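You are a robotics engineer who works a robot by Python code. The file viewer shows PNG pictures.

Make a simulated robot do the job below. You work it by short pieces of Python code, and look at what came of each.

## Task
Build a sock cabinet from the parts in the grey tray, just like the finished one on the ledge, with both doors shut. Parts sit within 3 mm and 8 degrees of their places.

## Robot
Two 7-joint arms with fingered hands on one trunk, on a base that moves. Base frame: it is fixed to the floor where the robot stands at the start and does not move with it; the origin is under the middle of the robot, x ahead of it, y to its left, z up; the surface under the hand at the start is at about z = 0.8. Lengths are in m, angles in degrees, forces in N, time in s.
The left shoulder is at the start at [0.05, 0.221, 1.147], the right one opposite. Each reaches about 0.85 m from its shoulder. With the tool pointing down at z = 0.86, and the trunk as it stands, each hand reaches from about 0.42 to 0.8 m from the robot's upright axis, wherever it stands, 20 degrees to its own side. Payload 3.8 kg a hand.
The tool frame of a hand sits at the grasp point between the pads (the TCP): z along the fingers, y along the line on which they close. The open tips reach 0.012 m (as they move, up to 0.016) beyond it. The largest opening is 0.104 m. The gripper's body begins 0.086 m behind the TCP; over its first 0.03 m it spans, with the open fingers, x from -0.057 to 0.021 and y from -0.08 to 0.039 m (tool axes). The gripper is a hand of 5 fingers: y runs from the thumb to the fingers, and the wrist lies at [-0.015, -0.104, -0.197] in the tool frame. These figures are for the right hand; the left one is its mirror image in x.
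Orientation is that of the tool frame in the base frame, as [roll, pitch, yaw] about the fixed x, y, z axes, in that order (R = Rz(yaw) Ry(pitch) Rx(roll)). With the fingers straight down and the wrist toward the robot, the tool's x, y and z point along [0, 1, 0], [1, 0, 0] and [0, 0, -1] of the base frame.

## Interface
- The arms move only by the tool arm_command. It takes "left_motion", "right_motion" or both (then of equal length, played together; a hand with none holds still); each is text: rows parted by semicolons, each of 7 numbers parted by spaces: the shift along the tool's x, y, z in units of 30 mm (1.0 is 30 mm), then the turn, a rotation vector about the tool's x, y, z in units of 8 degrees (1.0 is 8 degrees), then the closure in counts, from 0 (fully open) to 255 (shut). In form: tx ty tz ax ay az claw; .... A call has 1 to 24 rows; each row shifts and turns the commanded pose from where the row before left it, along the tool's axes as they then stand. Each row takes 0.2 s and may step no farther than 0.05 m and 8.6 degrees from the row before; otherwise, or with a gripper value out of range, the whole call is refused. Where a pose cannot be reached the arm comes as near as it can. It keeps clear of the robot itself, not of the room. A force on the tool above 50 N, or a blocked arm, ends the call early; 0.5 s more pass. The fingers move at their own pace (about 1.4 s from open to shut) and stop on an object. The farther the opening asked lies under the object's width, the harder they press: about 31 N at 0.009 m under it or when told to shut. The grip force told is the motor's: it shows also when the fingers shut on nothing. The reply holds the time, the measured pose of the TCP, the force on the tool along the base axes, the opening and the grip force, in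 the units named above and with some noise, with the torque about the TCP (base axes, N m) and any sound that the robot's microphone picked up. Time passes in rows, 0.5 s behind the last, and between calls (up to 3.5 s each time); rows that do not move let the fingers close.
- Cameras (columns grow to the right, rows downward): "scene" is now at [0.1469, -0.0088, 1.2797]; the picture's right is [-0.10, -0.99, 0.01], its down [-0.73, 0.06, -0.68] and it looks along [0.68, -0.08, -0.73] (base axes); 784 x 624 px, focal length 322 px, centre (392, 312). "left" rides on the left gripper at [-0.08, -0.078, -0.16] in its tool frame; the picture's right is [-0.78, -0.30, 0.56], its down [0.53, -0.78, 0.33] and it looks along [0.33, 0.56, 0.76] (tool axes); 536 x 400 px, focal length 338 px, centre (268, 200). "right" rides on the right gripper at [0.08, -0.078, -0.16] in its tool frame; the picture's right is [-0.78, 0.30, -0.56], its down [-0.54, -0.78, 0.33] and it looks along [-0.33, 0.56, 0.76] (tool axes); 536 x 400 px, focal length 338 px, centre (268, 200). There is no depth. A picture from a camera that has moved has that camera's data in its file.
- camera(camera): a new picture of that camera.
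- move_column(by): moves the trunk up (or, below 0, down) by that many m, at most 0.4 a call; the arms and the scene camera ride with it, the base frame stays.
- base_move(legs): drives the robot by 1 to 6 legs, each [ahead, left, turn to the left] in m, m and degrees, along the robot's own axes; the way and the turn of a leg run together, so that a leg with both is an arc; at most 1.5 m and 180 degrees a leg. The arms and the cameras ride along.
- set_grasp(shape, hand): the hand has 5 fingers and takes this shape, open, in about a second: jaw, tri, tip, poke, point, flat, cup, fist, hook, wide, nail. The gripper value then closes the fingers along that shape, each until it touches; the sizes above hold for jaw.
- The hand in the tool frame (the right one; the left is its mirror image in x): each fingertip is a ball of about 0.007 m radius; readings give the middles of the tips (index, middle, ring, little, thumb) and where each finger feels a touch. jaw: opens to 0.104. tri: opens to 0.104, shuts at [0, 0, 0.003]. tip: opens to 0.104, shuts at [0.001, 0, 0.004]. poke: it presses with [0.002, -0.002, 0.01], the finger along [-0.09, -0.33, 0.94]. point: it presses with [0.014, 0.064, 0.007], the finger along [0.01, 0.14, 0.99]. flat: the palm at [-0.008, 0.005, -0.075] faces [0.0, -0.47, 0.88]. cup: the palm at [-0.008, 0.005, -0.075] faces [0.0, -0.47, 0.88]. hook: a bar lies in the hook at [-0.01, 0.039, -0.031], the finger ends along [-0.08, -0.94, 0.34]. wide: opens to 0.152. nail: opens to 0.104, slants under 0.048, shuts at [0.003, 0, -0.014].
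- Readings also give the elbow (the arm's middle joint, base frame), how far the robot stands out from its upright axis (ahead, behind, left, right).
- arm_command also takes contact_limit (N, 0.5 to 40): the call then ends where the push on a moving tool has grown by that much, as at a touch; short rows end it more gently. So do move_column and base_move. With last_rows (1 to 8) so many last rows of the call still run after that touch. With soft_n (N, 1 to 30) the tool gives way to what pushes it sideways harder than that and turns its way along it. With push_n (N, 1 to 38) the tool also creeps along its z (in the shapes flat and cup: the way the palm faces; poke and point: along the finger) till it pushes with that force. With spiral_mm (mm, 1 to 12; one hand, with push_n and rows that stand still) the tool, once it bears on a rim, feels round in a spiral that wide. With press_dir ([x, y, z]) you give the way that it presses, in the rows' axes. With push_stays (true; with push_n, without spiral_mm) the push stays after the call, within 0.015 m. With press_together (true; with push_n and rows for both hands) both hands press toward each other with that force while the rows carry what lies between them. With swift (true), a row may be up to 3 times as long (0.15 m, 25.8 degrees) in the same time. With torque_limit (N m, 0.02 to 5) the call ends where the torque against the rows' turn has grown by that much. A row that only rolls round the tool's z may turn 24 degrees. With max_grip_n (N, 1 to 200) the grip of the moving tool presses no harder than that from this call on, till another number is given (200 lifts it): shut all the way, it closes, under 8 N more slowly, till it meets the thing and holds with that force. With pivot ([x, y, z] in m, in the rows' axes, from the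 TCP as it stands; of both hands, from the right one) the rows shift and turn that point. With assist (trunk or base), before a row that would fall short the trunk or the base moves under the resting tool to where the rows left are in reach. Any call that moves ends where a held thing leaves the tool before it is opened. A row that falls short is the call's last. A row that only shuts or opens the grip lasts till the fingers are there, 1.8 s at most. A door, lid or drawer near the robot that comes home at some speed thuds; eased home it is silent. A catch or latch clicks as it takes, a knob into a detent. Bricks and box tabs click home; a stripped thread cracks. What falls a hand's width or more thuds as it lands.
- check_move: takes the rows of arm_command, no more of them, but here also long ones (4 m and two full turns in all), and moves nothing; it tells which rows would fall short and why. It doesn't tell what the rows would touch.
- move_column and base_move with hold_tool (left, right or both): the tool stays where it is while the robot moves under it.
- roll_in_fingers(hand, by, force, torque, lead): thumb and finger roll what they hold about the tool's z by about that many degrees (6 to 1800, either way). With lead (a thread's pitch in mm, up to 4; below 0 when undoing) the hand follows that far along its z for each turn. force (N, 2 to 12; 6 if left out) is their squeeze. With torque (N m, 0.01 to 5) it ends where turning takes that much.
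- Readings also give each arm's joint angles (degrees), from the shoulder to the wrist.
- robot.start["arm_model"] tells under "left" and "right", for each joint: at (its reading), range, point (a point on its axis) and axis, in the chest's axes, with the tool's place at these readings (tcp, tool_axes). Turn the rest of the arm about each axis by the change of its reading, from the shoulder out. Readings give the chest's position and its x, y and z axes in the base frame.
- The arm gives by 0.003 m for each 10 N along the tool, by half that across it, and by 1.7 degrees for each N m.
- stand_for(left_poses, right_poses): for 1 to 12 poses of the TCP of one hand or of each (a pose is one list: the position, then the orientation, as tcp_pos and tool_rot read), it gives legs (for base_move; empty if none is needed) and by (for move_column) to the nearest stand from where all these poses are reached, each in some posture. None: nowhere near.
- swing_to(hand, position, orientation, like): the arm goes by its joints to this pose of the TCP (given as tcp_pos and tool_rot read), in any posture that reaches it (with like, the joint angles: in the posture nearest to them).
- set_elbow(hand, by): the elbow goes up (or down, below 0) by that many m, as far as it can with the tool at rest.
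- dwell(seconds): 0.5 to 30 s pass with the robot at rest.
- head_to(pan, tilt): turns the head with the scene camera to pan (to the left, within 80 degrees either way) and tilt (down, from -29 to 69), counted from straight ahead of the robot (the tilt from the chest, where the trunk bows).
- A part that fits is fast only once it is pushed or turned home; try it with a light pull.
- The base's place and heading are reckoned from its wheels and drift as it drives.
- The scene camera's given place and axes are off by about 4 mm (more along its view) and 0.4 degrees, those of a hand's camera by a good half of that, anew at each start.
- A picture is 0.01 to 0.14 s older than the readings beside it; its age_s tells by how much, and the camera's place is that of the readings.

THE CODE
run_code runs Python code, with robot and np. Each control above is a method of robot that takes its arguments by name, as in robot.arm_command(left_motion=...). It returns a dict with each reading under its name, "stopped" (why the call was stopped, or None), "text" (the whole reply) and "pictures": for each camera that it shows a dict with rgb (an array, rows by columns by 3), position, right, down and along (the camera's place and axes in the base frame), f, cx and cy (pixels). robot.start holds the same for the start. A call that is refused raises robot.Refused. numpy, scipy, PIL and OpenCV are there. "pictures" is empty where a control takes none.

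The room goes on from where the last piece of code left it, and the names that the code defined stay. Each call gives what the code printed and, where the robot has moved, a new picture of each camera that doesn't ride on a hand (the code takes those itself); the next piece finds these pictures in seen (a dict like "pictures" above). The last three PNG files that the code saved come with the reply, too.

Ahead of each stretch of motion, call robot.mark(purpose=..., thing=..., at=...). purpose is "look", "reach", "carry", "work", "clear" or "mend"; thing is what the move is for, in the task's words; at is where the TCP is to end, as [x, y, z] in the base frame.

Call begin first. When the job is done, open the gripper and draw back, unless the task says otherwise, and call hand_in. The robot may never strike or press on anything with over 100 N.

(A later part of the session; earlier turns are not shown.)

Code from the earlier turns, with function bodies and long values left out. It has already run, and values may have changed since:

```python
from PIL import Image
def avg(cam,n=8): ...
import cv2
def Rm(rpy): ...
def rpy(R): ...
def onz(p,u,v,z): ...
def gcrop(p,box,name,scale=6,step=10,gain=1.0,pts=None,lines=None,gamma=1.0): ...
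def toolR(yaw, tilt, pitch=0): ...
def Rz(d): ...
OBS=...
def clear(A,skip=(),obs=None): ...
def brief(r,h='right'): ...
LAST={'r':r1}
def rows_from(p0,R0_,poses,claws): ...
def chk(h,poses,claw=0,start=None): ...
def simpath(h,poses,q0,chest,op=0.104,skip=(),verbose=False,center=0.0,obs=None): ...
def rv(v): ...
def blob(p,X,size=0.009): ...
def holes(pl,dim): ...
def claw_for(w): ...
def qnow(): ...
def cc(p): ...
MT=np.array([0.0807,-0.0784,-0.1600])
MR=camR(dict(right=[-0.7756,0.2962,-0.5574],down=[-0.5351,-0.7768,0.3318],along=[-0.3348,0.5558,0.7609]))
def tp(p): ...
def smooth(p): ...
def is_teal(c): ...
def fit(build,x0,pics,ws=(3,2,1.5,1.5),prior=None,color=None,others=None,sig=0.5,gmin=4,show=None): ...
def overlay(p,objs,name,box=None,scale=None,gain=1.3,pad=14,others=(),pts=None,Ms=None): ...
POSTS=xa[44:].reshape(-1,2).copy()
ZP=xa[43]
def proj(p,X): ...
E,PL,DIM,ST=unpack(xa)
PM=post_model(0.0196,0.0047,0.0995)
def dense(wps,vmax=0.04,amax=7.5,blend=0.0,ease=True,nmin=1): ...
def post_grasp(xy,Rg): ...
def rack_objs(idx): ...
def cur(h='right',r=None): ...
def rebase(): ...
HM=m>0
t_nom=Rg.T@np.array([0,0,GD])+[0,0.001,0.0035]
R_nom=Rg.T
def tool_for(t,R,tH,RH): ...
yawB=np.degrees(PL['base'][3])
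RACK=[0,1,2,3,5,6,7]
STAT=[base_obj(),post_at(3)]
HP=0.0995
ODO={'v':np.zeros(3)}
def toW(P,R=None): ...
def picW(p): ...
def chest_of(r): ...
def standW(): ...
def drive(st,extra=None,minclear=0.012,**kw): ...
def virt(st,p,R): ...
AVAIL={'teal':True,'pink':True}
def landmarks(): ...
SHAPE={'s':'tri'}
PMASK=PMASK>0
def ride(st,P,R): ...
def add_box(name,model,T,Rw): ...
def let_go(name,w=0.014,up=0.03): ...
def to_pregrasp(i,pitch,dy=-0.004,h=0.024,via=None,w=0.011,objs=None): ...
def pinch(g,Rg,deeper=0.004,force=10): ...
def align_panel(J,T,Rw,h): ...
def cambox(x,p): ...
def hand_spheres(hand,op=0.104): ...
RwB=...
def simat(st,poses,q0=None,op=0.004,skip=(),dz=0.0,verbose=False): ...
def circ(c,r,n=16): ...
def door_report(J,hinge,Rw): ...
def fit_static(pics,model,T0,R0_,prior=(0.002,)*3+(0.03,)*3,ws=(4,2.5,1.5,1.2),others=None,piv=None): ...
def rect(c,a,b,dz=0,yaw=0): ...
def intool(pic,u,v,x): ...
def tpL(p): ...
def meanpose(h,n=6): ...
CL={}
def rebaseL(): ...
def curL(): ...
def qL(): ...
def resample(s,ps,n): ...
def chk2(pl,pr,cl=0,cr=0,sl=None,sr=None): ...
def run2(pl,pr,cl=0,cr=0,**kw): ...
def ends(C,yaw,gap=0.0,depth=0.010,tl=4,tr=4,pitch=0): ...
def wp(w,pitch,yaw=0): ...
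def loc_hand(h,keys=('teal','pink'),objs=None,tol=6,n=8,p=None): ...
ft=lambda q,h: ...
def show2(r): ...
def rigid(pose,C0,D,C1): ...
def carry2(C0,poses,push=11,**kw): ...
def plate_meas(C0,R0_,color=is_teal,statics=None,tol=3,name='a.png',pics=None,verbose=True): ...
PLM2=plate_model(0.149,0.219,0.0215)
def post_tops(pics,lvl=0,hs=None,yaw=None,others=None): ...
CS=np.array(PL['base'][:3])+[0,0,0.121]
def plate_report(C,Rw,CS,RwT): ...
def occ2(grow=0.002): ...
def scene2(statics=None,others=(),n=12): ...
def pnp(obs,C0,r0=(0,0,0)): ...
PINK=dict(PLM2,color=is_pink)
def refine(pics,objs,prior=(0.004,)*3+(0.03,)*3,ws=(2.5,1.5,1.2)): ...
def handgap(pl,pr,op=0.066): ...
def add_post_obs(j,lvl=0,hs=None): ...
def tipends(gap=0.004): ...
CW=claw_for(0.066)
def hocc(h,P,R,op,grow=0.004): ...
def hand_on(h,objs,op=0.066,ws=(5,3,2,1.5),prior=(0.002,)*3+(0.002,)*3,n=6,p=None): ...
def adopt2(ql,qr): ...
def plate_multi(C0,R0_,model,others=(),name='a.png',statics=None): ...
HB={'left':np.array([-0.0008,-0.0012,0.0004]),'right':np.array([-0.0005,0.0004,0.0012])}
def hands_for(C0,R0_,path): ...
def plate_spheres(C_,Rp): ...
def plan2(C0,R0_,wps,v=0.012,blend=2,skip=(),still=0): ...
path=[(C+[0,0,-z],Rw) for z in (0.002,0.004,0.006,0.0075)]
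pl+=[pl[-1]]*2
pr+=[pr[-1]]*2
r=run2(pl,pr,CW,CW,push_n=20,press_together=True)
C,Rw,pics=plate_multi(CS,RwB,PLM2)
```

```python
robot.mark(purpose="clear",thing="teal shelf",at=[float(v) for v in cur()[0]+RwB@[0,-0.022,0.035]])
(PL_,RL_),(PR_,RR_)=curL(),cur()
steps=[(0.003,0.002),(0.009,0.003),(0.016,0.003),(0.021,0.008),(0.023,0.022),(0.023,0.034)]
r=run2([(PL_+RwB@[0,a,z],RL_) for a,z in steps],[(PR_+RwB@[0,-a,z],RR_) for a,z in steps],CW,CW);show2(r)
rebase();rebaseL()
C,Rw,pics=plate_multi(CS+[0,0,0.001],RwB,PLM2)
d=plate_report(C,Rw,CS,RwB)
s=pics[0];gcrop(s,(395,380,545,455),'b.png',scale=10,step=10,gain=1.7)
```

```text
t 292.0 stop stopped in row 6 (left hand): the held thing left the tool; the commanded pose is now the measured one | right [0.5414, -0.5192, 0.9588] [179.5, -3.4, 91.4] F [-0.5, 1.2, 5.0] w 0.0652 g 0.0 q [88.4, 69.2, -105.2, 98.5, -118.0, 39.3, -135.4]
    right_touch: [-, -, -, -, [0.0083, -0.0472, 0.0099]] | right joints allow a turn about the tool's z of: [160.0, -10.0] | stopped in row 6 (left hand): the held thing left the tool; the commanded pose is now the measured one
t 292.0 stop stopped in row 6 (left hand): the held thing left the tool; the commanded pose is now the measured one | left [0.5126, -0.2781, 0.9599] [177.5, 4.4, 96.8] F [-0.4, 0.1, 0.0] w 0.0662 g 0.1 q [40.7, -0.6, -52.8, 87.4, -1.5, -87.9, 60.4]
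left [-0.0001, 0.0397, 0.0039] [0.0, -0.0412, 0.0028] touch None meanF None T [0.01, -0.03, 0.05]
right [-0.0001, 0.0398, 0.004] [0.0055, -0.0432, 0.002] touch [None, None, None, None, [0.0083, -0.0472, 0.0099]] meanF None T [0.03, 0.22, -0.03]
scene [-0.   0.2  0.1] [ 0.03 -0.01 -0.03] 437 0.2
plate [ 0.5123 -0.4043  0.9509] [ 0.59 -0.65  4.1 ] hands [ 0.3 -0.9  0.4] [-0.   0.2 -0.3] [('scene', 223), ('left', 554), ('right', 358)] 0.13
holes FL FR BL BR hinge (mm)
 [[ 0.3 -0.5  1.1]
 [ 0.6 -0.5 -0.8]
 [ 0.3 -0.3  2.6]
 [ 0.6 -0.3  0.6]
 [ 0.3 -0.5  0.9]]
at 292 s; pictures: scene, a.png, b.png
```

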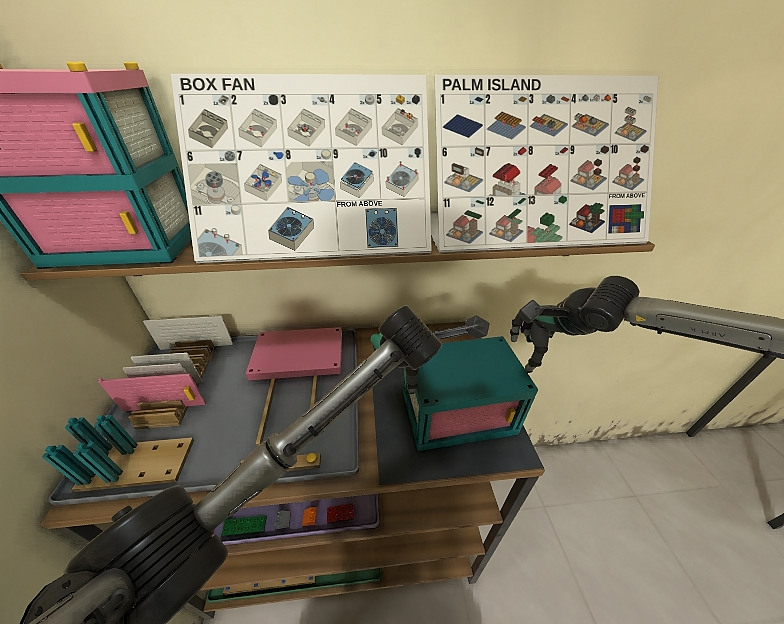

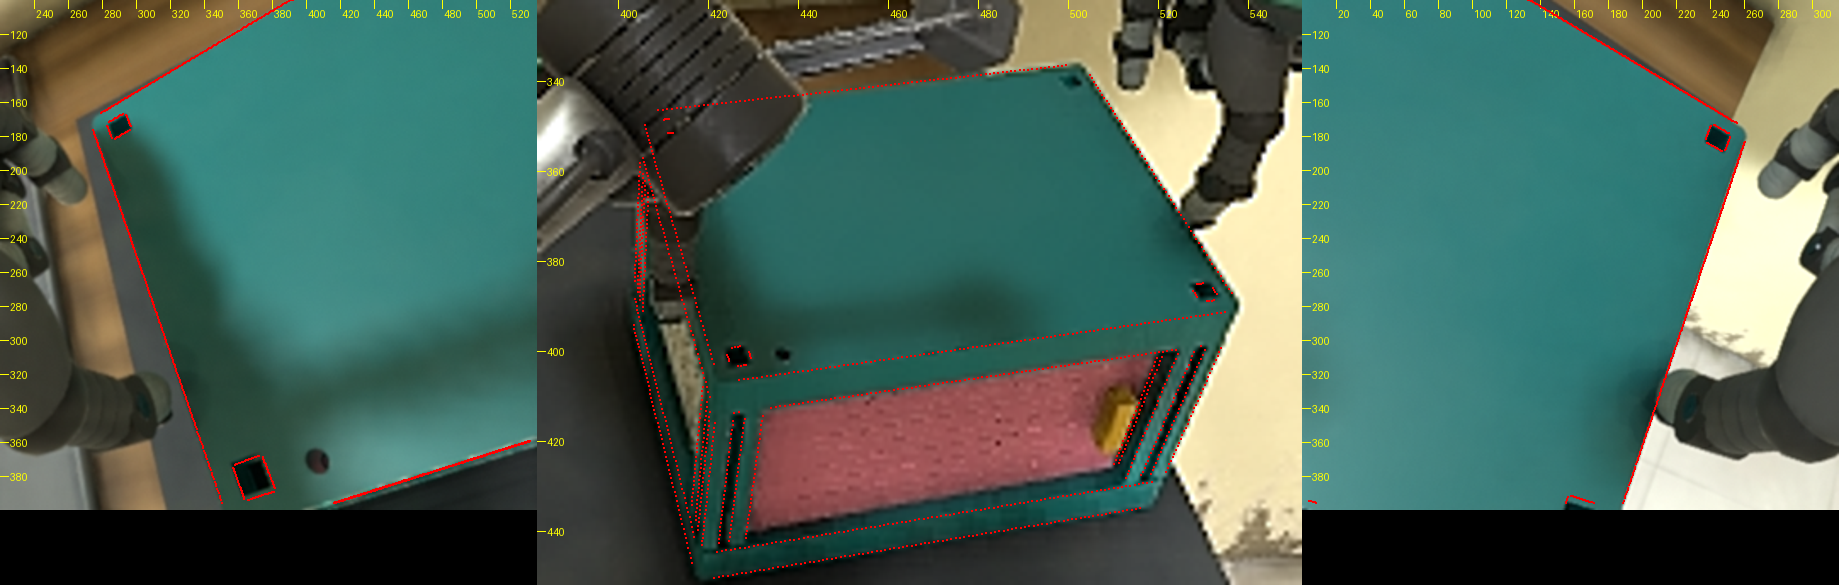

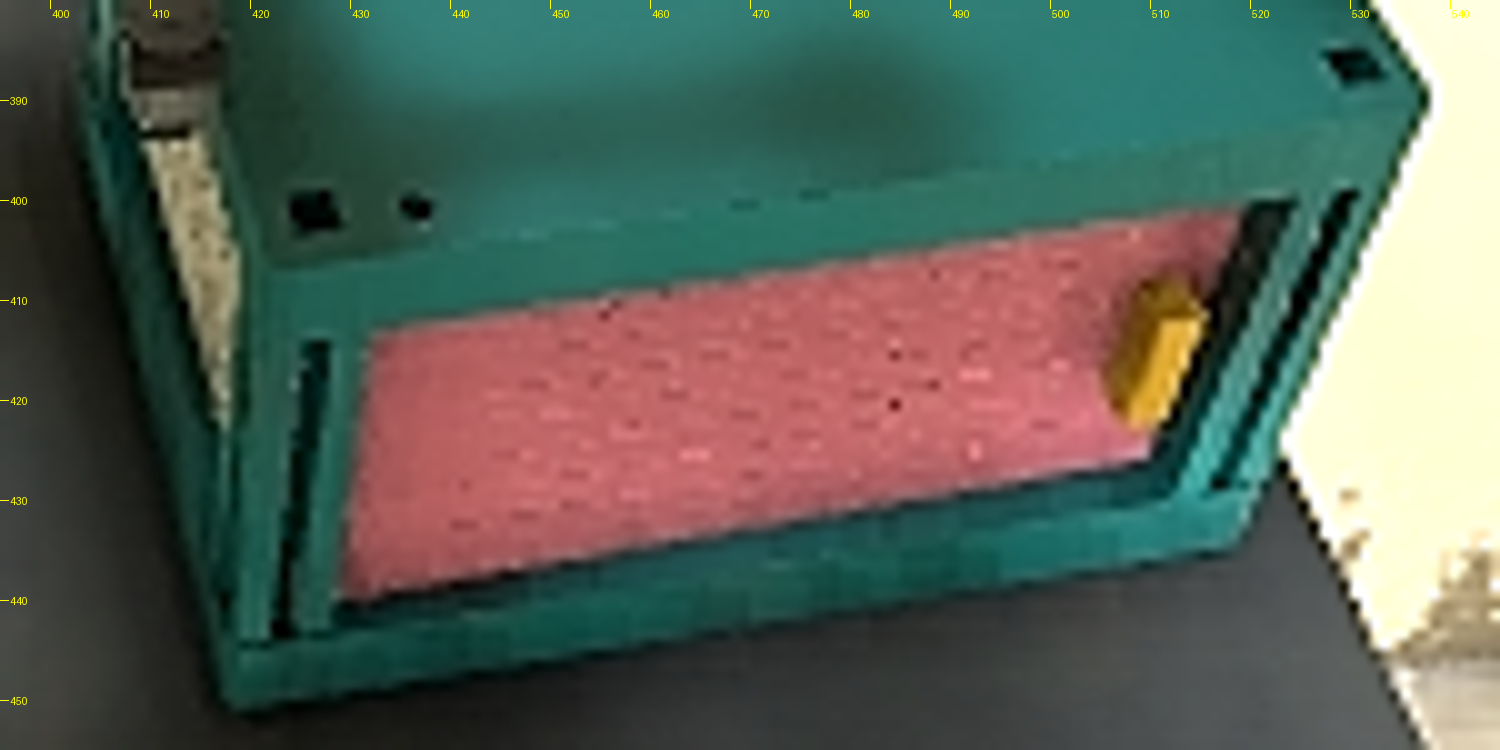

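```python
rebase();rebaseL()
RLp,RRp=toolR(yawB,-4),toolR(yawB,4)
def top(sg,z,R_): return (CS+RwB@[0.002,sg*0.093,z]-R_@[0,0,0.0035],R_)
robot.mark(purpose="work",thing="press the teal shelf home over its pegs",at=[float(v) for v in top(-1,0.008,RRp)[0]])
pl=dense([curL(),(curL()[0]+[0,-0.002,0.014],curL()[1]),top(1,0.02,RLp),top(1,0.012,RLp)],0.014,3,blend=1)
pr=resample(cur(),dense([cur(),(cur()[0]+[0,0,0.015],cur()[1]),top(-1,0.02,RRp),top(-1,0.012,RRp)],0.014,3,blend=1),len(pl))
r=run2(pl,pr,CW,CW);show2(r)
C,Rw,pics=plate_multi(CS+[0,0,0.001],RwB,PLM2,name=None);d=plate_report(C,Rw,CS,RwB)
r=run2([curL()]*6,[cur()]*6,CW,CW,push_n=15);show2(r)
C,Rw,pics=plate_multi(CS+[0,0,0.001],RwB,PLM2);d=plate_report(C,Rw,CS,RwB)
```

```text
t 293.7 stop None | right [0.5286, -0.4951, 0.9631] [179.7, -3.8, 94.7] F [-0.2, -0.5, 0.2] w 0.067 g 0.1 q [88.4, 69.8, -105.0, 102.9, -118.9, 40.3, -135.0]
    right joints allow a turn about the tool's z of: [180.0, -10.0]
t 293.7 stop None | left [0.5131, -0.3063, 0.9651] [179.8, 3.7, 94.5] F [-0.2, 0.9, 0.4] w 0.0662 g 0.0 q [47.0, -2.8, -57.2, 81.7, 5.5, -87.7, 62.3]
left [-0.0001, 0.0397, 0.0039] [0.0, -0.0412, 0.0028] touch None meanF None T [-0.02, 0.03, 0.01]
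right [-0.0001, 0.0398, 0.004] [0.0004, -0.0412, 0.0028] touch None meanF None T [0.01, -0.04, -0.02]
scene [-0.1  0.2  0.1] [ 0.04 -0.01 -0.03] 471 0.2
plate [ 0.5108 -0.4035  0.9526] [ 0.67 -0.11  4.17] hands [-1.1 -2.   0.7] [ 0.3 -0.2 -1.1] [('scene', 233), ('left', 466), ('right', 523)] 0.21
holes FL FR BL BR hinge (mm)
 [[-1.5  0.5  3.6]
 [-0.9  0.5  1.3]
 [-1.5  0.8  3.9]
 [-0.9  0.8  1.6]
 [-1.4  0.5  3.3]]
t 295.3 stop None | right [0.5289, -0.4927, 0.9609] [179.9, -3.9, 94.8] F [1.2, 0.2, 10.1] w 0.0668 g 0.1 q [87.8, 68.9, -104.9, 101.9, -118.7, 39.8, -135.2]
    right_mean force: [0.74, 0.05, 11.61] | right_touch: [[0.0018, 0.044, 0.0109], -, -, -, [-0.0046, -0.0451, 0.0096]] | right joints allow a turn about the tool's z of: [170.0, -10.0]
t 295.3 stop None | left [0.5119, -0.3081, 0.9598] [-179.9, 4.2, 94.4] F [0.7, 0.1, 9.4] w 0.0652 g 0.1 q [46.7, -3.0, -57.1, 80.8, 5.4, -86.7, 62.3]
left [-0.0001, 0.0397, 0.0039] [0.0, -0.0412, 0.0028] touch [[-0.002, 0.0441, 0.0109], None, None, None, [0.0049, -0.0452, 0.0103]] meanF [0.41, -0.24, 10.79] T [0.09, 0.05, -0.03]
right [0.0002, 0.0409, 0.003] [0.0004, -0.0412, 0.0028] touch [[0.0018, 0.044, 0.0109], None, None, None, [-0.0046, -0.0451, 0.0096]] meanF [0.74, 0.05, 11.61] T [-0.11, 0.15, 0.02]
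scene [-0.1  0.1  0.1] [ 0.01  0.01 -0.04] 471 0.21
plate [ 0.5105 -0.4034  0.952 ] [ 0.52 -0.02  4.09] hands [ 0.1 -1.2 -0.5] [ 0.1 -0.9  0.7] [('scene', 236), ('left', 486), ('right', 495)] 0.19
holes FL FR BL BR hinge (mm)
 [[-1.6  0.6  2.8]
 [-1.4  0.6  1. ]
 [-1.6  0.8  2.9]
 [-1.4  0.8  1.1]
 [-1.6  0.6  2.6]]
at 296 s; pictures: scene, a.png
```

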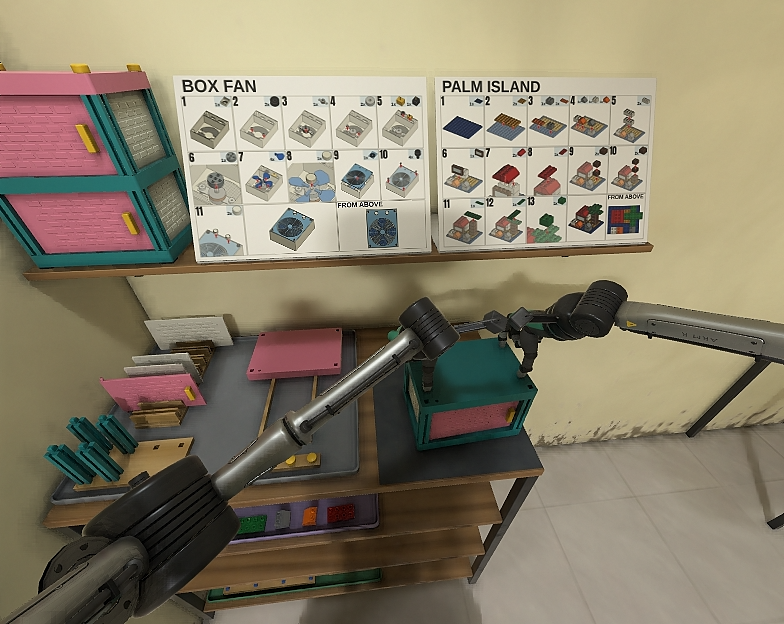

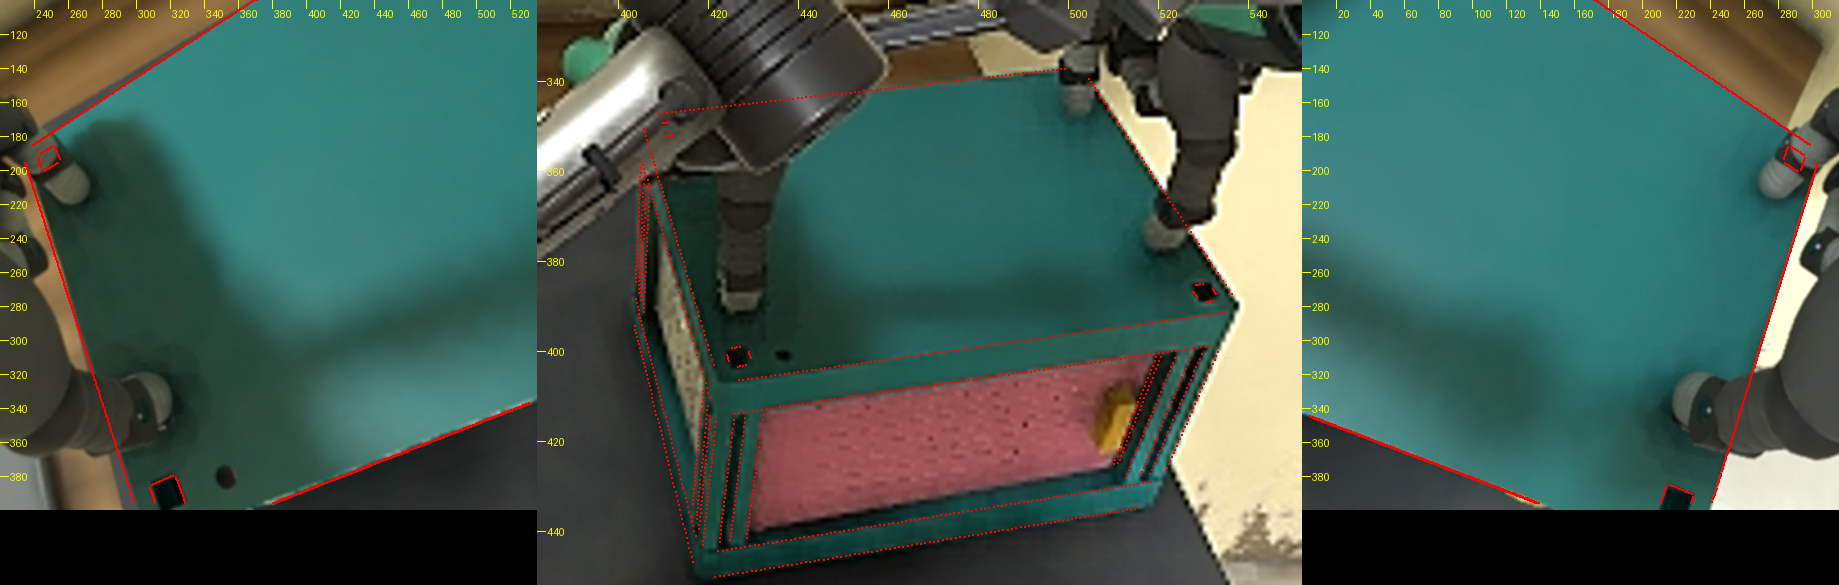

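```python
print(t_nom,R_nom,POSTS,ZP,PM['boxes'],len(PM['edges']),PM.keys())
Image.fromarray((np.concatenate([np.asarray(HM),np.asarray(PMASK)],1)*200).astype(np.uint8)).save('a.png');print(np.asarray(HM).dtype,np.asarray(HM).shape)
```

```text
[ 0.0135  0.001  -0.0126] [[ 0.      0.766   0.6428]
 [ 1.      0.      0.    ]
 [ 0.      0.6428 -0.766 ]] [[0.4311 0.171 ]
 [0.4309 0.218 ]
 [0.4308 0.2651]
 [0.4306 0.3122]
 [0.4841 0.1711]
 [0.484  0.2181]
 [0.4838 0.2652]
 [0.4836 0.3123]] 0.9153680584834765 [([-0.0060750000000000005, -0.0060750000000000005, -0.04975], [0.003725, 0.003725, 0.04975]), ([-0.0060750000000000005, 0.0060750000000000005, -0.04975], [0.003725, 0.003725, 0.04975]), ([0.0060750000000000005, -0.0060750000000000005, -0.04975], [0.003725, 0.003725, 0.04975]), ([0.0060750000000000005, 0.0060750000000000005, -0.04975], [0.003725, 0.003725, 0.04975]), ([0, 0, -0.04975], [0.0045, 0.0045, 0.04975]), ([0, 0, -0.04975], [0.0045000000000000005, 0.0045000000000000005, 0.059250000000000004])] 48 dict_keys(['boxes', 'edges'])
bool (400, 536)
at 296 s; pictures: a.png
```

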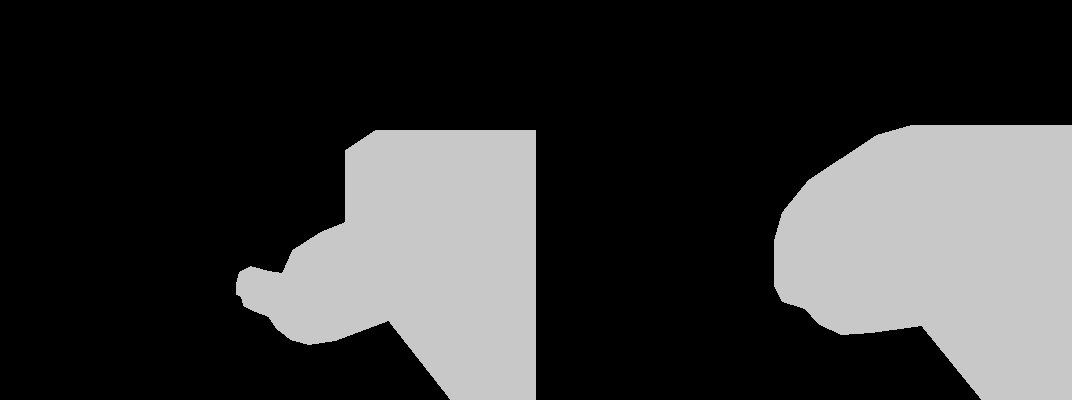

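```python
PL['shelf']=np.array([0.5119,-0.4038,0.9506,PL['base'][3]])
SHELF=(PLM2,PL['shelf'][:3].copy(),RwB.copy());STAT.append(SHELF)
add_box('shelf',PLM2,SHELF[1],RwB)
PL['pink']=np.array([0.7098,-0.0335,0.8433,0.006]);OBS['plates']=([0.633,-0.146,0.8],[0.787,0.079,0.8435]);OBS['runners']=([0.46,-0.09,0.8],[0.79,0.03,0.823])
SHAPE['left']='tip';SHAPE['right']='tip'
_hs2=hand_spheres
def hand_spheres(hand,op=0.104):
    old=SHAPE['s'];SHAPE['s']='tri' if SHAPE[hand] in('tri','tip') else 'jaw'
    S=_hs2('right',op).copy();SHAPE['s']=old
    if hand=='left': S[:,0]*=-1
    return S
tpR=tp
def tp(p): return tpL(p) if p.get('cam')=='left' else tpR(p)
def cam(c,n=6):
    p=picW(avg(c,n));rd={k:v for k,v in LAST['r'].items() if k not in('pictures','text')}
    for h in('left','right'):
        P,R=toW(rd[h+'_tcp_pos'],Rm(rd[h+'_tool_rot']));rd[h+'_tcp_pos']=P;rd[h+'_tool_rot']=rpy(R)
    p['read']=rd;p['cam']=c;return p
def flipmask(m): return cv2.dilate(np.roll(np.fliplr(m),(2,1),(0,1)).astype(np.uint8),np.ones((7,7),np.uint8))>0
PMASKL=flipmask(PMASK)
def hpic(p,mask=None):
    q=cc(p);q['_sm']=smooth(p);q['tool']=tp(p);q['mask']=PMASKL if p['cam']=='left' else (HM if mask is None else mask);return q
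CLAWL={'c':CW}
def actL(r):
    LAST['r']=r;brief(r,'left');ex=[l for l in r['text'].split('\n') if l.startswith(('left_touch','left_mean','sound','heard')) or 'click' in l or 'thud' in l]
    if ex: print('   ',' | '.join(ex))
    return r
def runL(ps,claws=None,**kw):
    claws=CLAWL['c'] if claws is None else claws
    r=robot.arm_command(left_motion=rows_from(*curL(),ps,claws),**kw);CLAWL['c']=claws if np.isscalar(claws) else claws[-1];actL(r)
    CL['p'],CL['R']=np.array(ps[-1][0],float),ps[-1][1]
    if r['stopped'] or 'push_n' in kw or 'soft_n' in kw: rebaseL()
    return r
def adoptL(J): CL['p'],CL['R']=J['tool'][0].copy(),J['tool'][1].copy()
def goL(wps,claw=None,vmax=0.045,amax=8.0,blend=2,skip=(),op=0.04,dry=False,minclear=0.004,held=None,hskip=(),verbose=False,**kw):
    s=curL();ps=dense([s]+list(wps),vmax,amax,blend);c1=CLAWL['c'] if claw is None else claw
    sim=simpath('left',ps,qL(),chest_of(LAST['r']),op=op,skip=skip,verbose=verbose)
    k=max(1,int(np.ceil(len(ps)/23)));ck=chk('left',ps[k-1::k]+([ps[-1]] if len(ps)%k else []),c1,start=s);hb={}
    if held is not None:
        for P,Rt in dense([s]+list(wps),vmax/3,amax/3,blend*3):
            for kk,v in clear(held(P,Rt),tuple(skip)+tuple(hskip)).items(): hb[kk]=min(hb.get(kk,9),v)
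        hb={kk:round(v,3) for kk,v in hb.items() if v<0.025}
    bad=not ck.startswith('every row') or min(list(sim[0].values())+list(hb.values())+[1])<minclear
    if dry or bad:
        print('rows',len(ps),{kk:v for kk,v in sim[0].items() if v<0.03},sim[1:],'held',hb,ck)
        if not dry: raise RuntimeError('path not run')
        return ps
    n=int(np.ceil(len(ps)/24));m=int(np.ceil(len(ps)/n))
    for i in range(0,len(ps),m):
        r=runL(ps[i:i+m],c1,**kw)
        if r['stopped']: break
    return r
RgP=toolR(0,40);GD=0.0195
g6=post_grasp(POSTS[6],RgP)
rebase();rebaseL()
WL=[(curL()[0]+[0,0,0.022],curL()[1],0.02),(np.array([0.50,-0.18,1.0]),toolR(2,8)),(np.array([0.484,0.08,1.0]),RgP),(g6-0.10*RgP[:,2],RgP,0.035)]
PARK=(np.array([0.43,-0.675,1.04]),toolR(85,0,25))
WR=[(cur()[0]+[0,0,0.022],cur()[1],0.02),(np.array([0.50,-0.58,1.02]),toolR(30,0,5)),PARK]
pl=dense([curL()]+WL,0.045,8,blend=2);pr=dense([cur()]+WR,0.04,7,blend=2);print(len(pl),len(pr));n=max(len(pl),len(pr));pl+=[pl[-1]]*(n-len(pl));pr+=[pr[-1]]*(n-len(pr))
ch=chest_of(LAST['r']);a_=simpath('left',pl,qL(),ch,op=0.066,skip=('shelf',));print(a_);print(simpath('right',pr,qnow(),ch,op=0.066,skip=('shelf',)));print(chk2(pl,pr,CW,CW)[:200])
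SHAPE['left']='tri';hS=holes(PL['shelf'],DIM);tL_nom=RgP.T@(np.r_[POSTS[6],ZP]-g6);RL_nom=RgP.T;print(tL_nom)
for i in (6,2,7,3):
    g_=post_grasp(POSTS[i],RgP);print(i,simpath('left',dense([pl[-1],(g_-0.075*RgP[:,2],RgP),(g_,RgP)]),a_[-1],ch,op=0.034,skip=('posts',)),chk('left',[(g_,RgP)],start=curL())[:80])
for j in (3,2,1,0):
    Pt,Rt=tool_for(hS[j]+[0,0,HP],Rz(yawB-90),tL_nom,RL_nom);w_=[(np.array([0.44,-0.1,1.08]),toolR(-45,40)),(Pt+[0,0,0.03],Rt),(Pt,Rt)]
    print(j,Pt,simpath('left',dense([pl[-1]]+w_),a_[-1],ch,op=0.034),chk('left',w_,start=curL())[:200])
SHAPE['left']='tip'
```

```text
16 16
({'wallL': 0.022, 'post2_0': 0.026, 'post0_0': 0.028, 'sideL0': 0.024, 'back0': 0.031, 'door0': 0.027, 'peg0_0': 0.023, 'peg2_0': 0.021}, 'err', np.float64(0.0), 'margin', 12, array([ 37.,  64., -51., 112.,  14., -81.,  33.]))
({'post3_0': 0.026, 'post1_0': 0.029, 'sideR0': 0.025, 'back0': 0.027, 'door0': 0.034, 'peg1_0': 0.024, 'peg3_0': 0.02}, 'err', np.float64(0.1051), 'margin', 0, array([ -66.,  132.,   -9.,   40., -143., -102., -135.]))
right hand would fall short: row 5, 6, 7, 8, 9, 10, 11, 12, 13, 14, 15, 16 (row 5: joint 7 at its end (1 is at the shoulder); short by 0.012 m and 3.0 degrees; another posture of the arm reaches the l
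[ 0.0125 -0.0002 -0.0114]
6 ({'wallL': 0.017, 'rack': 0.031}, 'err', np.float64(0.0), 'margin', 33, array([ 31.,  66., -53., 100.,   9., -65.,  37.])) every row is in reach
2 ({'wallL': -0.002}, 'err', np.float64(0.0), 'margin', 25, array([ 25.,  75., -54., 111.,   8., -66.,  46.])) every row is in reach
7 ({'wallL': 0.007, 'rack': 0.031}, 'err', np.float64(0.0), 'margin', 33, array([ 30.,  70., -52.,  96.,  12., -58.,  36.])) every row is in reach
3 ({'wallL': -0.01}, 'err', np.float64(0.0), 'margin', 28, array([ 24.,  80., -53., 107.,  10., -58.,  46.])) every row is in reach
3 [ 0.5803 -0.4982  1.0333] ({'wallL': 0.023, 'ledge': 0.007, 'poster': 0.025}, 'err', np.float64(0.052), 'margin', 0, array([ 78., -23., -82.,  33.,  52., -37., -30.])) left hand would fall short: row 2, 3 (row 2: joint 2 at its end (1 is at the shoulder); short by 0.011 m and 1.0 degrees; the last pose is in reach with the trunk moved by -0.1 m; with assist the robo
2 [ 0.5664 -0.3011  1.0333] ({'wallL': 0.023, 'ledge': 0.04}, 'err', np.float64(0.0), 'margin', 11, array([ 62.,  15., -67.,  86.,  43., -51., -33.])) every row is in reach
1 [ 0.4529 -0.5072  1.0333] ({'wallL': 0.023}, 'err', np.float64(0.0), 'margin', 5, array([ 63., -18., -76.,  69.,  24., -58., -12.])) left hand would fall short: row 2, 3 (row 2: the arm would meet the other arm; short by 0.063 m and 7.0 degrees; the last pose is in reach with the trunk moved by 0.05 m; with assist the robot looks f
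0 [ 0.4391 -0.3101  1.0333] ({'wallL': 0.023}, 'err', np.float64(0.0), 'margin', 11, array([ 56.,  20., -71., 113.,  28., -64., -15.])) every row is in reach
at 296 s; pictures: scene
```

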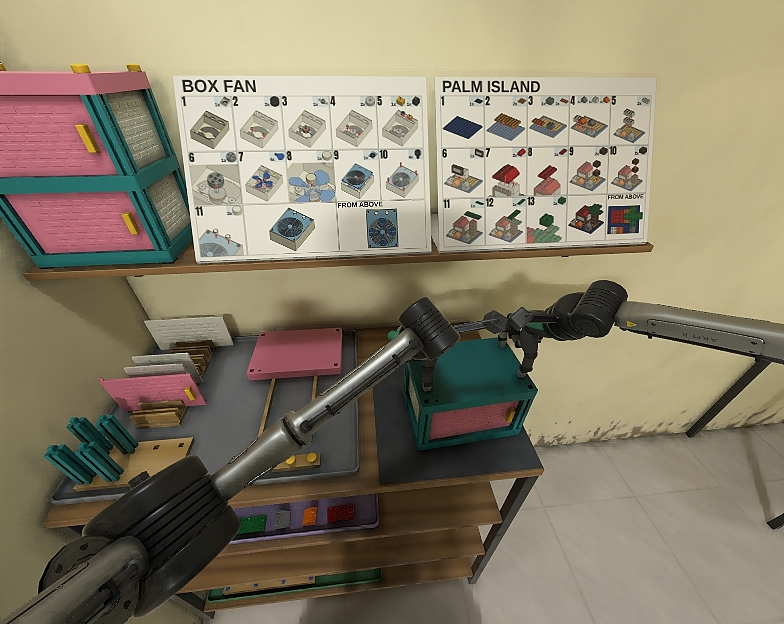

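```python
def chest_at(st,dz=0.0):
    s=standW();cp,cR=chest_of(LAST['r']);Z=Rz(st[2]-s[2]);return (np.array([st[0],st[1],dz])+Z@(cp-[s[0],s[1],0]),Z@cR)
STG=(0.025,-0.275,0)
PARK=(np.array([0.45,-0.69,1.02]),toolR(15,55));VIA=(np.array([0.475,0.03,1.0]),toolR(0,32))
WL=[(curL()[0]+[0,0,0.022],curL()[1],0.02),(np.array([0.48,-0.15,1.0]),toolR(2,8)),ride(STG,*VIA)]
WR=[(cur()[0]+[0,0,0.022],cur()[1],0.02),(np.array([0.48,-0.56,1.02]),toolR(8,20)),ride(STG,*PARK)]
pl=dense([curL()]+WL,0.045,8,blend=2);pr=dense([cur()]+WR,0.04,7,blend=2);print(len(pl),len(pr));n=max(len(pl),len(pr));pl+=[pl[-1]]*(n-len(pl));pr+=[pr[-1]]*(n-len(pr))
ch=chest_of(LAST['r']);a_=simpath('left',pl,qL(),ch,op=0.066,skip=('shelf',));print(a_);print(simpath('right',pr,qnow(),ch,op=0.066,skip=('shelf',)));print(chk2(pl,pr,CW,CW)[:200])
SHAPE['left']='tri';chG=chest_at(STG)
def vchkL(st,wps): return chk('left',[virt(st,p,R) for p,R in wps],150,start=curL())
for i in (6,2,7,3):
    g_=post_grasp(POSTS[i],RgP);print(i,simpath('left',dense([VIA,(g_-0.075*RgP[:,2],RgP),(g_,RgP)]),a_[-1],chG,op=0.034,skip=('posts',)),vchkL(STG,[(g_,RgP)])[:80])
for j in (3,2,1,0):
    Pt,Rt=tool_for(hS[j]+[0,0,HP],Rz(yawB-90),tL_nom,RL_nom);w_=[(np.array([0.44,-0.15,1.08]),toolR(-45,40)),(Pt+[0,0,0.03],Rt),(Pt,Rt)]
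    print(j,simpath('left',dense([VIA]+w_),a_[-1],chG,op=0.034))
SHAPE['left']='tip'
pp=dict(position=PARK[0]+PARK[1]@MT,right=PARK[1]@MR[:,0],down=PARK[1]@MR[:,1],along=PARK[1]@MR[:,2],f=338,cx=268,cy=200)
print(proj(pp,hS).round(),proj(pp,hS+[0,0,0.12]).round())
```

```text
13 11
({'wallL': 0.039, 'post2_0': 0.026, 'post0_0': 0.028, 'sideL0': 0.024, 'back0': 0.031, 'door0': 0.027, 'peg0_0': 0.023, 'peg2_0': 0.021}, 'err', np.float64(0.0), 'margin', 13, array([ 34.,  58., -45., 124.,  16., -94.,  36.]))
({'post3_0': 0.026, 'post1_0': 0.029, 'sideR0': 0.025, 'back0': 0.027, 'door0': 0.034, 'peg1_0': 0.024, 'peg3_0': 0.02}, 'err', np.float64(0.136), 'margin', 0, array([  -0.,   41.,   21.,   75.,  -78.,   91., -172.]))
right hand would fall short: row 5, 6, 7, 8, 9, 10 (row 5: joint 7 at its end (1 is at the shoulder); short by 0.012 m and 3.0 degrees; another posture of the arm reaches the last pose; with assist th
6 ({'rack': 0.031}, 'err', np.float64(0.0), 'margin', 20, array([ 20.,  76., -45.,  99.,  12., -53.,  38.])) every row is in reach
2 ({}, 'err', np.float64(0.0), 'margin', 19, array([ 13.,  87., -47., 109.,   9., -53.,  51.])) every row is in reach
7 ({'wallL': 0.031, 'rack': 0.031}, 'err', np.float64(0.0), 'margin', 20, array([ 19.,  78., -44.,  92.,  15., -46.,  35.])) every row is in reach
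3 ({'wallL': 0.031}, 'err', np.float64(0.0), 'margin', 19, array([ 13.,  89., -48., 102.,  10., -44.,  51.])) every row is in reach
3 ({'ledge': 0.027, 'poster': 0.046}, 'err', np.float64(0.0), 'margin', 4, array([ 64.,  -7., -69.,  68.,  35., -51., -28.]))
2 ({'ledge': 0.04}, 'err', np.float64(0.0), 'margin', 4, array([ 56.,  29., -62., 102.,  45., -53., -35.]))
1 ({}, 'err', np.float64(0.0), 'margin', 4, array([ 57.,  -2., -75.,  94.,  21., -66., -11.]))
0 ({}, 'err', np.float64(0.0), 'margin', 3, array([ 48.,  35., -65., 128.,  30., -64., -18.]))
[[ 52. 197.]
 [147. 231.]
 [116. 133.]
 [214. 146.]
 [ 58. 201.]] [[-33. 127.]
 [ 58. 144.]
 [ 56.  60.]
 [159.  53.]
 [-28. 129.]]
at 296 s; pictures: scene
```

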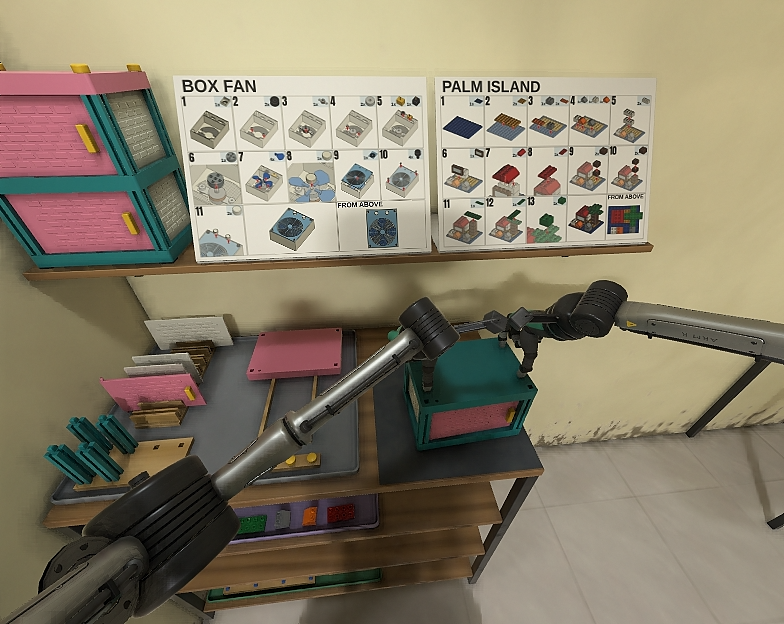

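```python
res=[];tgt=np.r_[hS[:4],hS[:4]+[0,0,0.11]]
for yaw in (-20,0,20,40,60):
  for tilt in (20,40,60,80):
    for pitch in (-20,0,20,40):
      for pos in ([0.45,-0.68,1.02],[0.38,-0.66,1.05],[0.52,-0.68,1.0],[0.42,-0.66,0.95],[0.42,-0.66,1.12]):
        R_=toolR(yaw,tilt,pitch);P_=np.array(pos)
        pp=dict(position=P_+R_@MT,right=R_@MR[:,0],down=R_@MR[:,1],along=R_@MR[:,2],f=338,cx=268,cy=200);uv=proj(pp,tgt)
        if (uv[:,0]<10).any() or (uv[:,0]>526).any() or (uv[:,1]<10).any() or (uv[:,1]>390).any(): continue
        if PMASK[uv[:,1].astype(int),uv[:,0].astype(int)].any(): continue
        ps=dense([cur(),(cur()[0]+[0,0,0.022],cur()[1]),ride(STG,P_,R_)],0.05,10,blend=0,ease=False)
        o_=simpath('right',ps,qnow(),ch,op=0.066,skip=('shelf',));res.append((o_[4] if o_[2]<0.002 else -1,yaw,tilt,pitch,pos,o_[5],len(ps)))
res.sort(key=lambda a:-a[0]);print(len(res))
for a in res[:12]: print(a)
```

```text
45
(0, -20, 60, -20, [0.42, -0.66, 1.12], array([ 128.,  109., -126.,  100.,  -45.,   60., -171.]), 7)
(-1, -20, 80, -20, [0.45, -0.68, 1.02], array([  20.,   15.,   53.,   73., -104.,  110., -172.]), 9)
(-1, -20, 80, 0, [0.38, -0.66, 1.05], array([ 144.,  147., -137.,  110.,  -58.,   55., -172.]), 9)
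(-1, 0, 60, -20, [0.38, -0.66, 1.05], array([  10.,   31.,   38.,   89.,  -92.,  115., -172.]), 7)
(-1, 0, 60, 0, [0.38, -0.66, 1.05], array([ 167.,  147., -136.,  104.,  -81.,   87., -172.]), 7)
(-1, 0, 80, -20, [0.45, -0.68, 1.02], array([  24.,   28.,   39.,   63.,  -94.,  115., -172.]), 9)
(-1, 0, 80, -20, [0.52, -0.68, 1.0], array([  26.,   26.,   37.,   44., -103.,  108., -172.]), 9)
(-1, 0, 80, -20, [0.42, -0.66, 0.95], array([  16.,   21.,   43.,   69.,  -98.,  115., -172.]), 9)
(-1, 0, 80, 0, [0.45, -0.68, 1.02], array([  12.,   20.,   43.,   73.,  -88.,  101., -172.]), 9)
(-1, 0, 80, 20, [0.38, -0.66, 1.05], array([ 145.,  147., -137.,  110.,  -59.,   56., -172.]), 9)
(-1, 20, 40, 0, [0.42, -0.66, 1.12], array([   5.,   55.,   21.,   97.,  -76.,   91., -172.]), 5)
(-1, 20, 60, -20, [0.52, -0.68, 1.0], array([  26.,   43.,    7.,   52.,  -89.,  103., -172.]), 7)
at 296 s; pictures: none, as the robot has not moved
```

```python
PARK=(np.array([0.47,-0.71,1.0]),toolR(-22,4))
WR=[(cur()[0]+[0,0,0.022],cur()[1],0.02),ride(STG,*PARK)]
WL=[(curL()[0]+[0,0,0.022],curL()[1],0.02),(np.array([0.48,-0.15,1.0]),toolR(2,8)),ride(STG,*VIA)]
pl=dense([curL()]+WL,0.045,8,blend=2);pr=dense([cur()]+WR,0.025,5,blend=2);print(len(pl),len(pr));n=max(len(pl),len(pr));pl+=[pl[-1]]*(n-len(pl));pr+=[pr[-1]]*(n-len(pr))
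o_=simpath('right',pr,qnow(),ch,op=0.066,skip=('shelf',));print(o_);ck=chk2(pl,pr,CW,CW);print(ck[:100])
assert ck.startswith('every row') and o_[4]>8
robot.mark(purpose="clear",thing="teal shelf",at=[float(v) for v in PARK[0]])
r=run2(pl,pr,CW,CW);assert r['stopped'] is None
robot.mark(purpose="reach",thing="first upper post in the grey tray",at=[float(v) for v in g6])
r=drive(STG)
r=robot.set_grasp(shape='tri',hand='left');actL(r);SHAPE['left']='tri';CLAWL['c']=0
```

```text
13 10
({'post3_0': 0.026, 'post1_0': 0.029, 'sideR0': 0.025, 'back0': 0.027, 'door0': 0.034, 'peg1_0': 0.024, 'peg3_0': 0.02}, 'err', np.float64(0.0), 'margin', 29, array([  91.,   94., -103.,  115., -125.,   51., -121.]))
every row is in reach
left fingertips at the last pose, as now bent (base frame): [[0.488, 0.112, 0.
t 298.6 stop None | right [0.4431, -0.6317, 0.9904] [179.9, -4.0, 67.7] F [0.0, 0.2, -0.1] w 0.0664 g 0.0 q [88.3, 94.2, -101.9, 115.7, -127.2, 49.9, -119.0]
    right joints allow a turn about the tool's z of: [320.0, -20.0]
t 298.6 stop None | left [0.4479, 0.1104, 0.9927] [179.8, -32.3, 90.6] F [-0.6, 0.0, -0.1] w 0.0652 g 0.1 q [38.2, 60.5, -51.2, 124.5, 16.9, -92.7, 39.9]
swept {'wallL': 0.033}
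t 300.3 stop None | right [0.4778, -0.7056, 0.9904] [179.9, -4.0, 68.1] F [-1.2, 0.8, -0.5] w 0.0664 g 0.1 q [88.3, 94.2, -101.9, 115.7, -127.1, 49.9, -119.0]
stand [ 0.027  -0.2782  0.5047] [0.506, 0.378, 0.54, 0.575]
t 301.2 stop None | left [0.4769, 0.034, 0.9924] [179.8, -32.3, 90.9] F [0.0, -0.4, 0.0] w 0.0999 g 0.2 q [38.2, 60.4, -51.3, 124.5, 16.9, -92.8, 39.9]
at 301 s; pictures: scene
```

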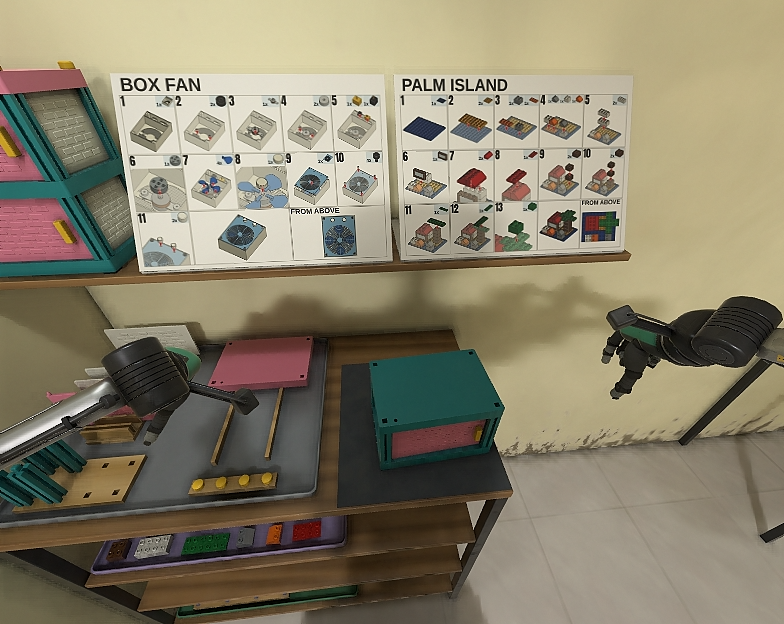

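```python
def reg(objs=None,ws=(4,2.5,1.5,1.2),name=None,n=12):
    p=cam('scene',n);q=cc(p);q['_sm']=smooth(p);q['occ']=occ2(0.004)
    objs=objs if objs is not None else landmarks()+STAT;s0=standW();c=np.array([s0[0],s0[1],0])
    def b(x,_):
        Z=rv([0,0,x[2]]);return [(m,c+Z@(t-c)+[x[0],x[1],0],Z@R_) for m,t,R_ in objs]
    x,info=fit(b,np.zeros(3),[q],ws=ws,prior=[0.006,0.006,0.01])
    if name: overlay(q,b(x,0),name)
    Zi=rv([0,0,-x[2]]);t=c-Zi@(c+[x[0],x[1],0]);v=ODO['v'];nt=Zi@[v[0],v[1],0]+t
    ODO['v']=np.array([nt[0],nt[1],v[2]-x[2]]);print('reg shift mm',(-x[:2]*1000).round(1),'deg',round(-np.degrees(x[2]),2),'n',info['n'],'med',info['med'],'ODO',ODO['v']);rebase();rebaseL()
RK=lambda:[(dict(m,color=is_teal),t,R_) for m,t,R_ in rack_objs(RACK)]
reg(STAT+RK()+[(PINK,PL['pink'][:3],rv([0,0,PL['pink'][3]]))],name='a.png')
s=scene2(statics=STAT+RK())
for key,m in(('pink',PINK),('shelf',PLM2)):
    b=lambda x,_:[(m,PL[key][:3]+[x[0],x[1],x[3]],rv([0,0,PL[key][3]+x[2]]))]
    x,info=fit(b,np.zeros(4),[s],ws=(3,2,1.2),prior=(0.003,0.003,0.02,0.0005 if key=='shelf' else 1e-5),others=STAT[:-1]);print(key,(x[[0,1,3]]*1000).round(2),np.degrees(x[2]).round(2),info['n'],info['med'])
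    if key=='pink': PL[key]=PL[key]+[x[0],x[1],0,x[2]]
for j,X in enumerate(holes(PL['shelf'],DIM)):
    uv=blob(s,X,0.009 if j<4 else 0.006);print(j,None if uv is None else ((onz(s,*uv,X[2])-X)*1000).round(2))
overlay(s,STAT,'b.png',box=(355,335,520,480),scale=6,gain=1.5)
```

```text
reg shift mm [ 0.8 -0.6] deg -0.01 n 1296 med 0.2 ODO [-0.0022 -0.0001 -0.0088]
scene [-0.5 -0.1  0.4] [ 0.03 -0.03 -0.02] 1203 0.18
pink [0.5  0.05 0.  ] -0.37 149 0.18
shelf [-0.33  0.4   0.26] 0.05 382 0.18
0 [0.25 0.26 0.  ]
1 [-0.18 -0.03  0.  ]
2 [0.05 0.41 0.  ]
3 [-0.05 -0.02  0.  ]
4 [-0.13  0.31  0.  ]
at 301 s; pictures: a.png, b.png
```

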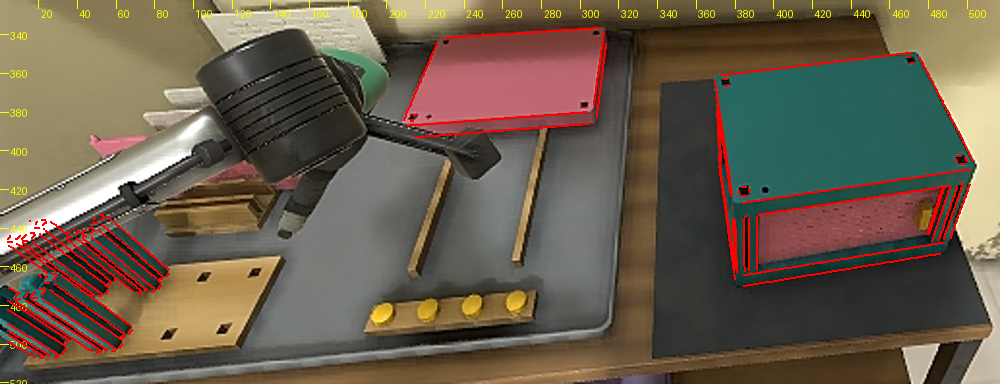

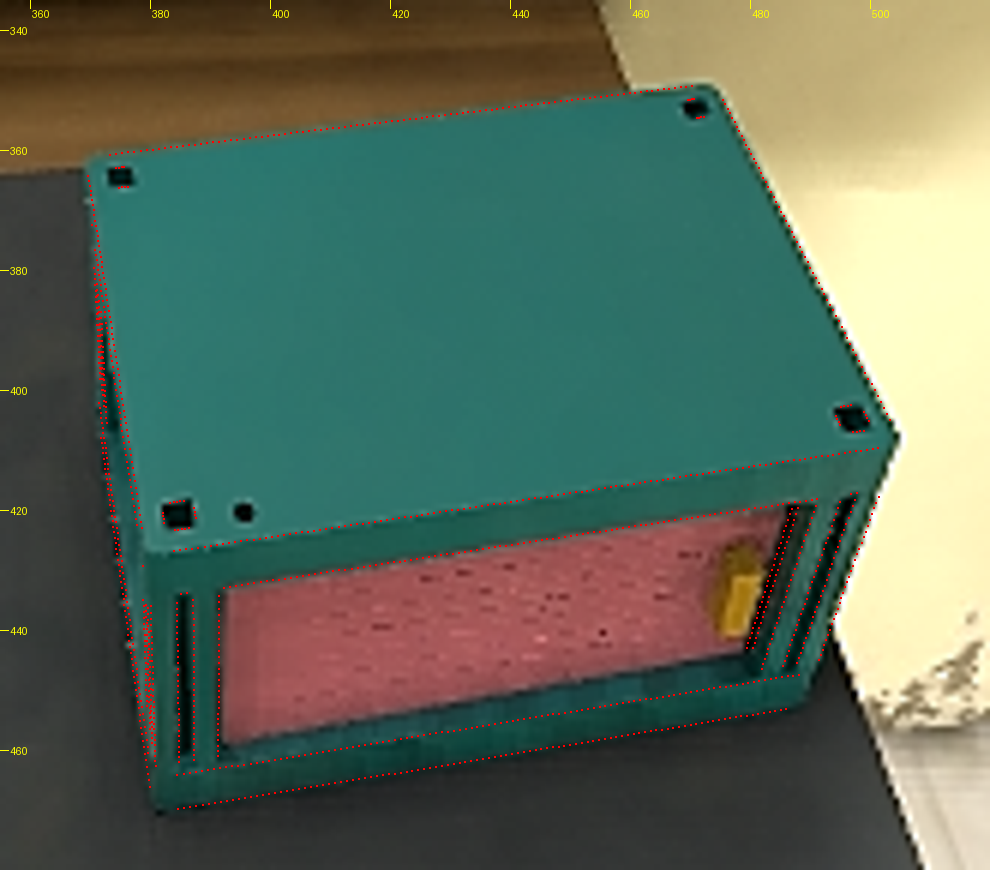

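```python
AVAIL['pink']=True
PL['shelf'][:2]+=[-0.0001,0.0002];SHELF[1][:]=PL['shelf'][:3];hS=holes(PL['shelf'],DIM)
CL['p']=CL['p']+HB['left']
r=goL([(g6-0.085*RgP[:,2],RgP),(g6-0.03*RgP[:,2],RgP,0.025)],claw=claw_for(0.031),skip=('posts',),op=0.036,blend=1.5)
q=hand_on('left',RK(),op=0.031,ws=(5,3,2,1.5));print((RgP.T@(q['tool'][0]-g6)*1000).round(1),r['left_fingertips'])
overlay(q,RK(),'a.png',box=(0,0,536,400),scale=2.4,gain=1.1,pts=ft(q,'left'))
```

```text
t 303.4 stop None | left [0.4847, 0.2494, 0.9225] [-179.9, -40.0, 90.3] F [0.0, -0.3, -0.4] w 0.0315 g 0.0 q [26.0, 79.4, -50.2, 104.4, 14.9, -56.9, 38.9]
left delta [-1.5 -1.9 -0.2] [-0.03  0.06  0.29] 1775 0.47
[  1.3   0.2 -31.1] [[-0.0086, 0.0238, 0.004], [0.0088, 0.0219, 0.004], [0.0255, -0.0063, -0.0552], [0.036, -0.0074, -0.0606], [-0.0001, -0.0229, 0.0033]]
at 303 s; pictures: scene, a.png
```

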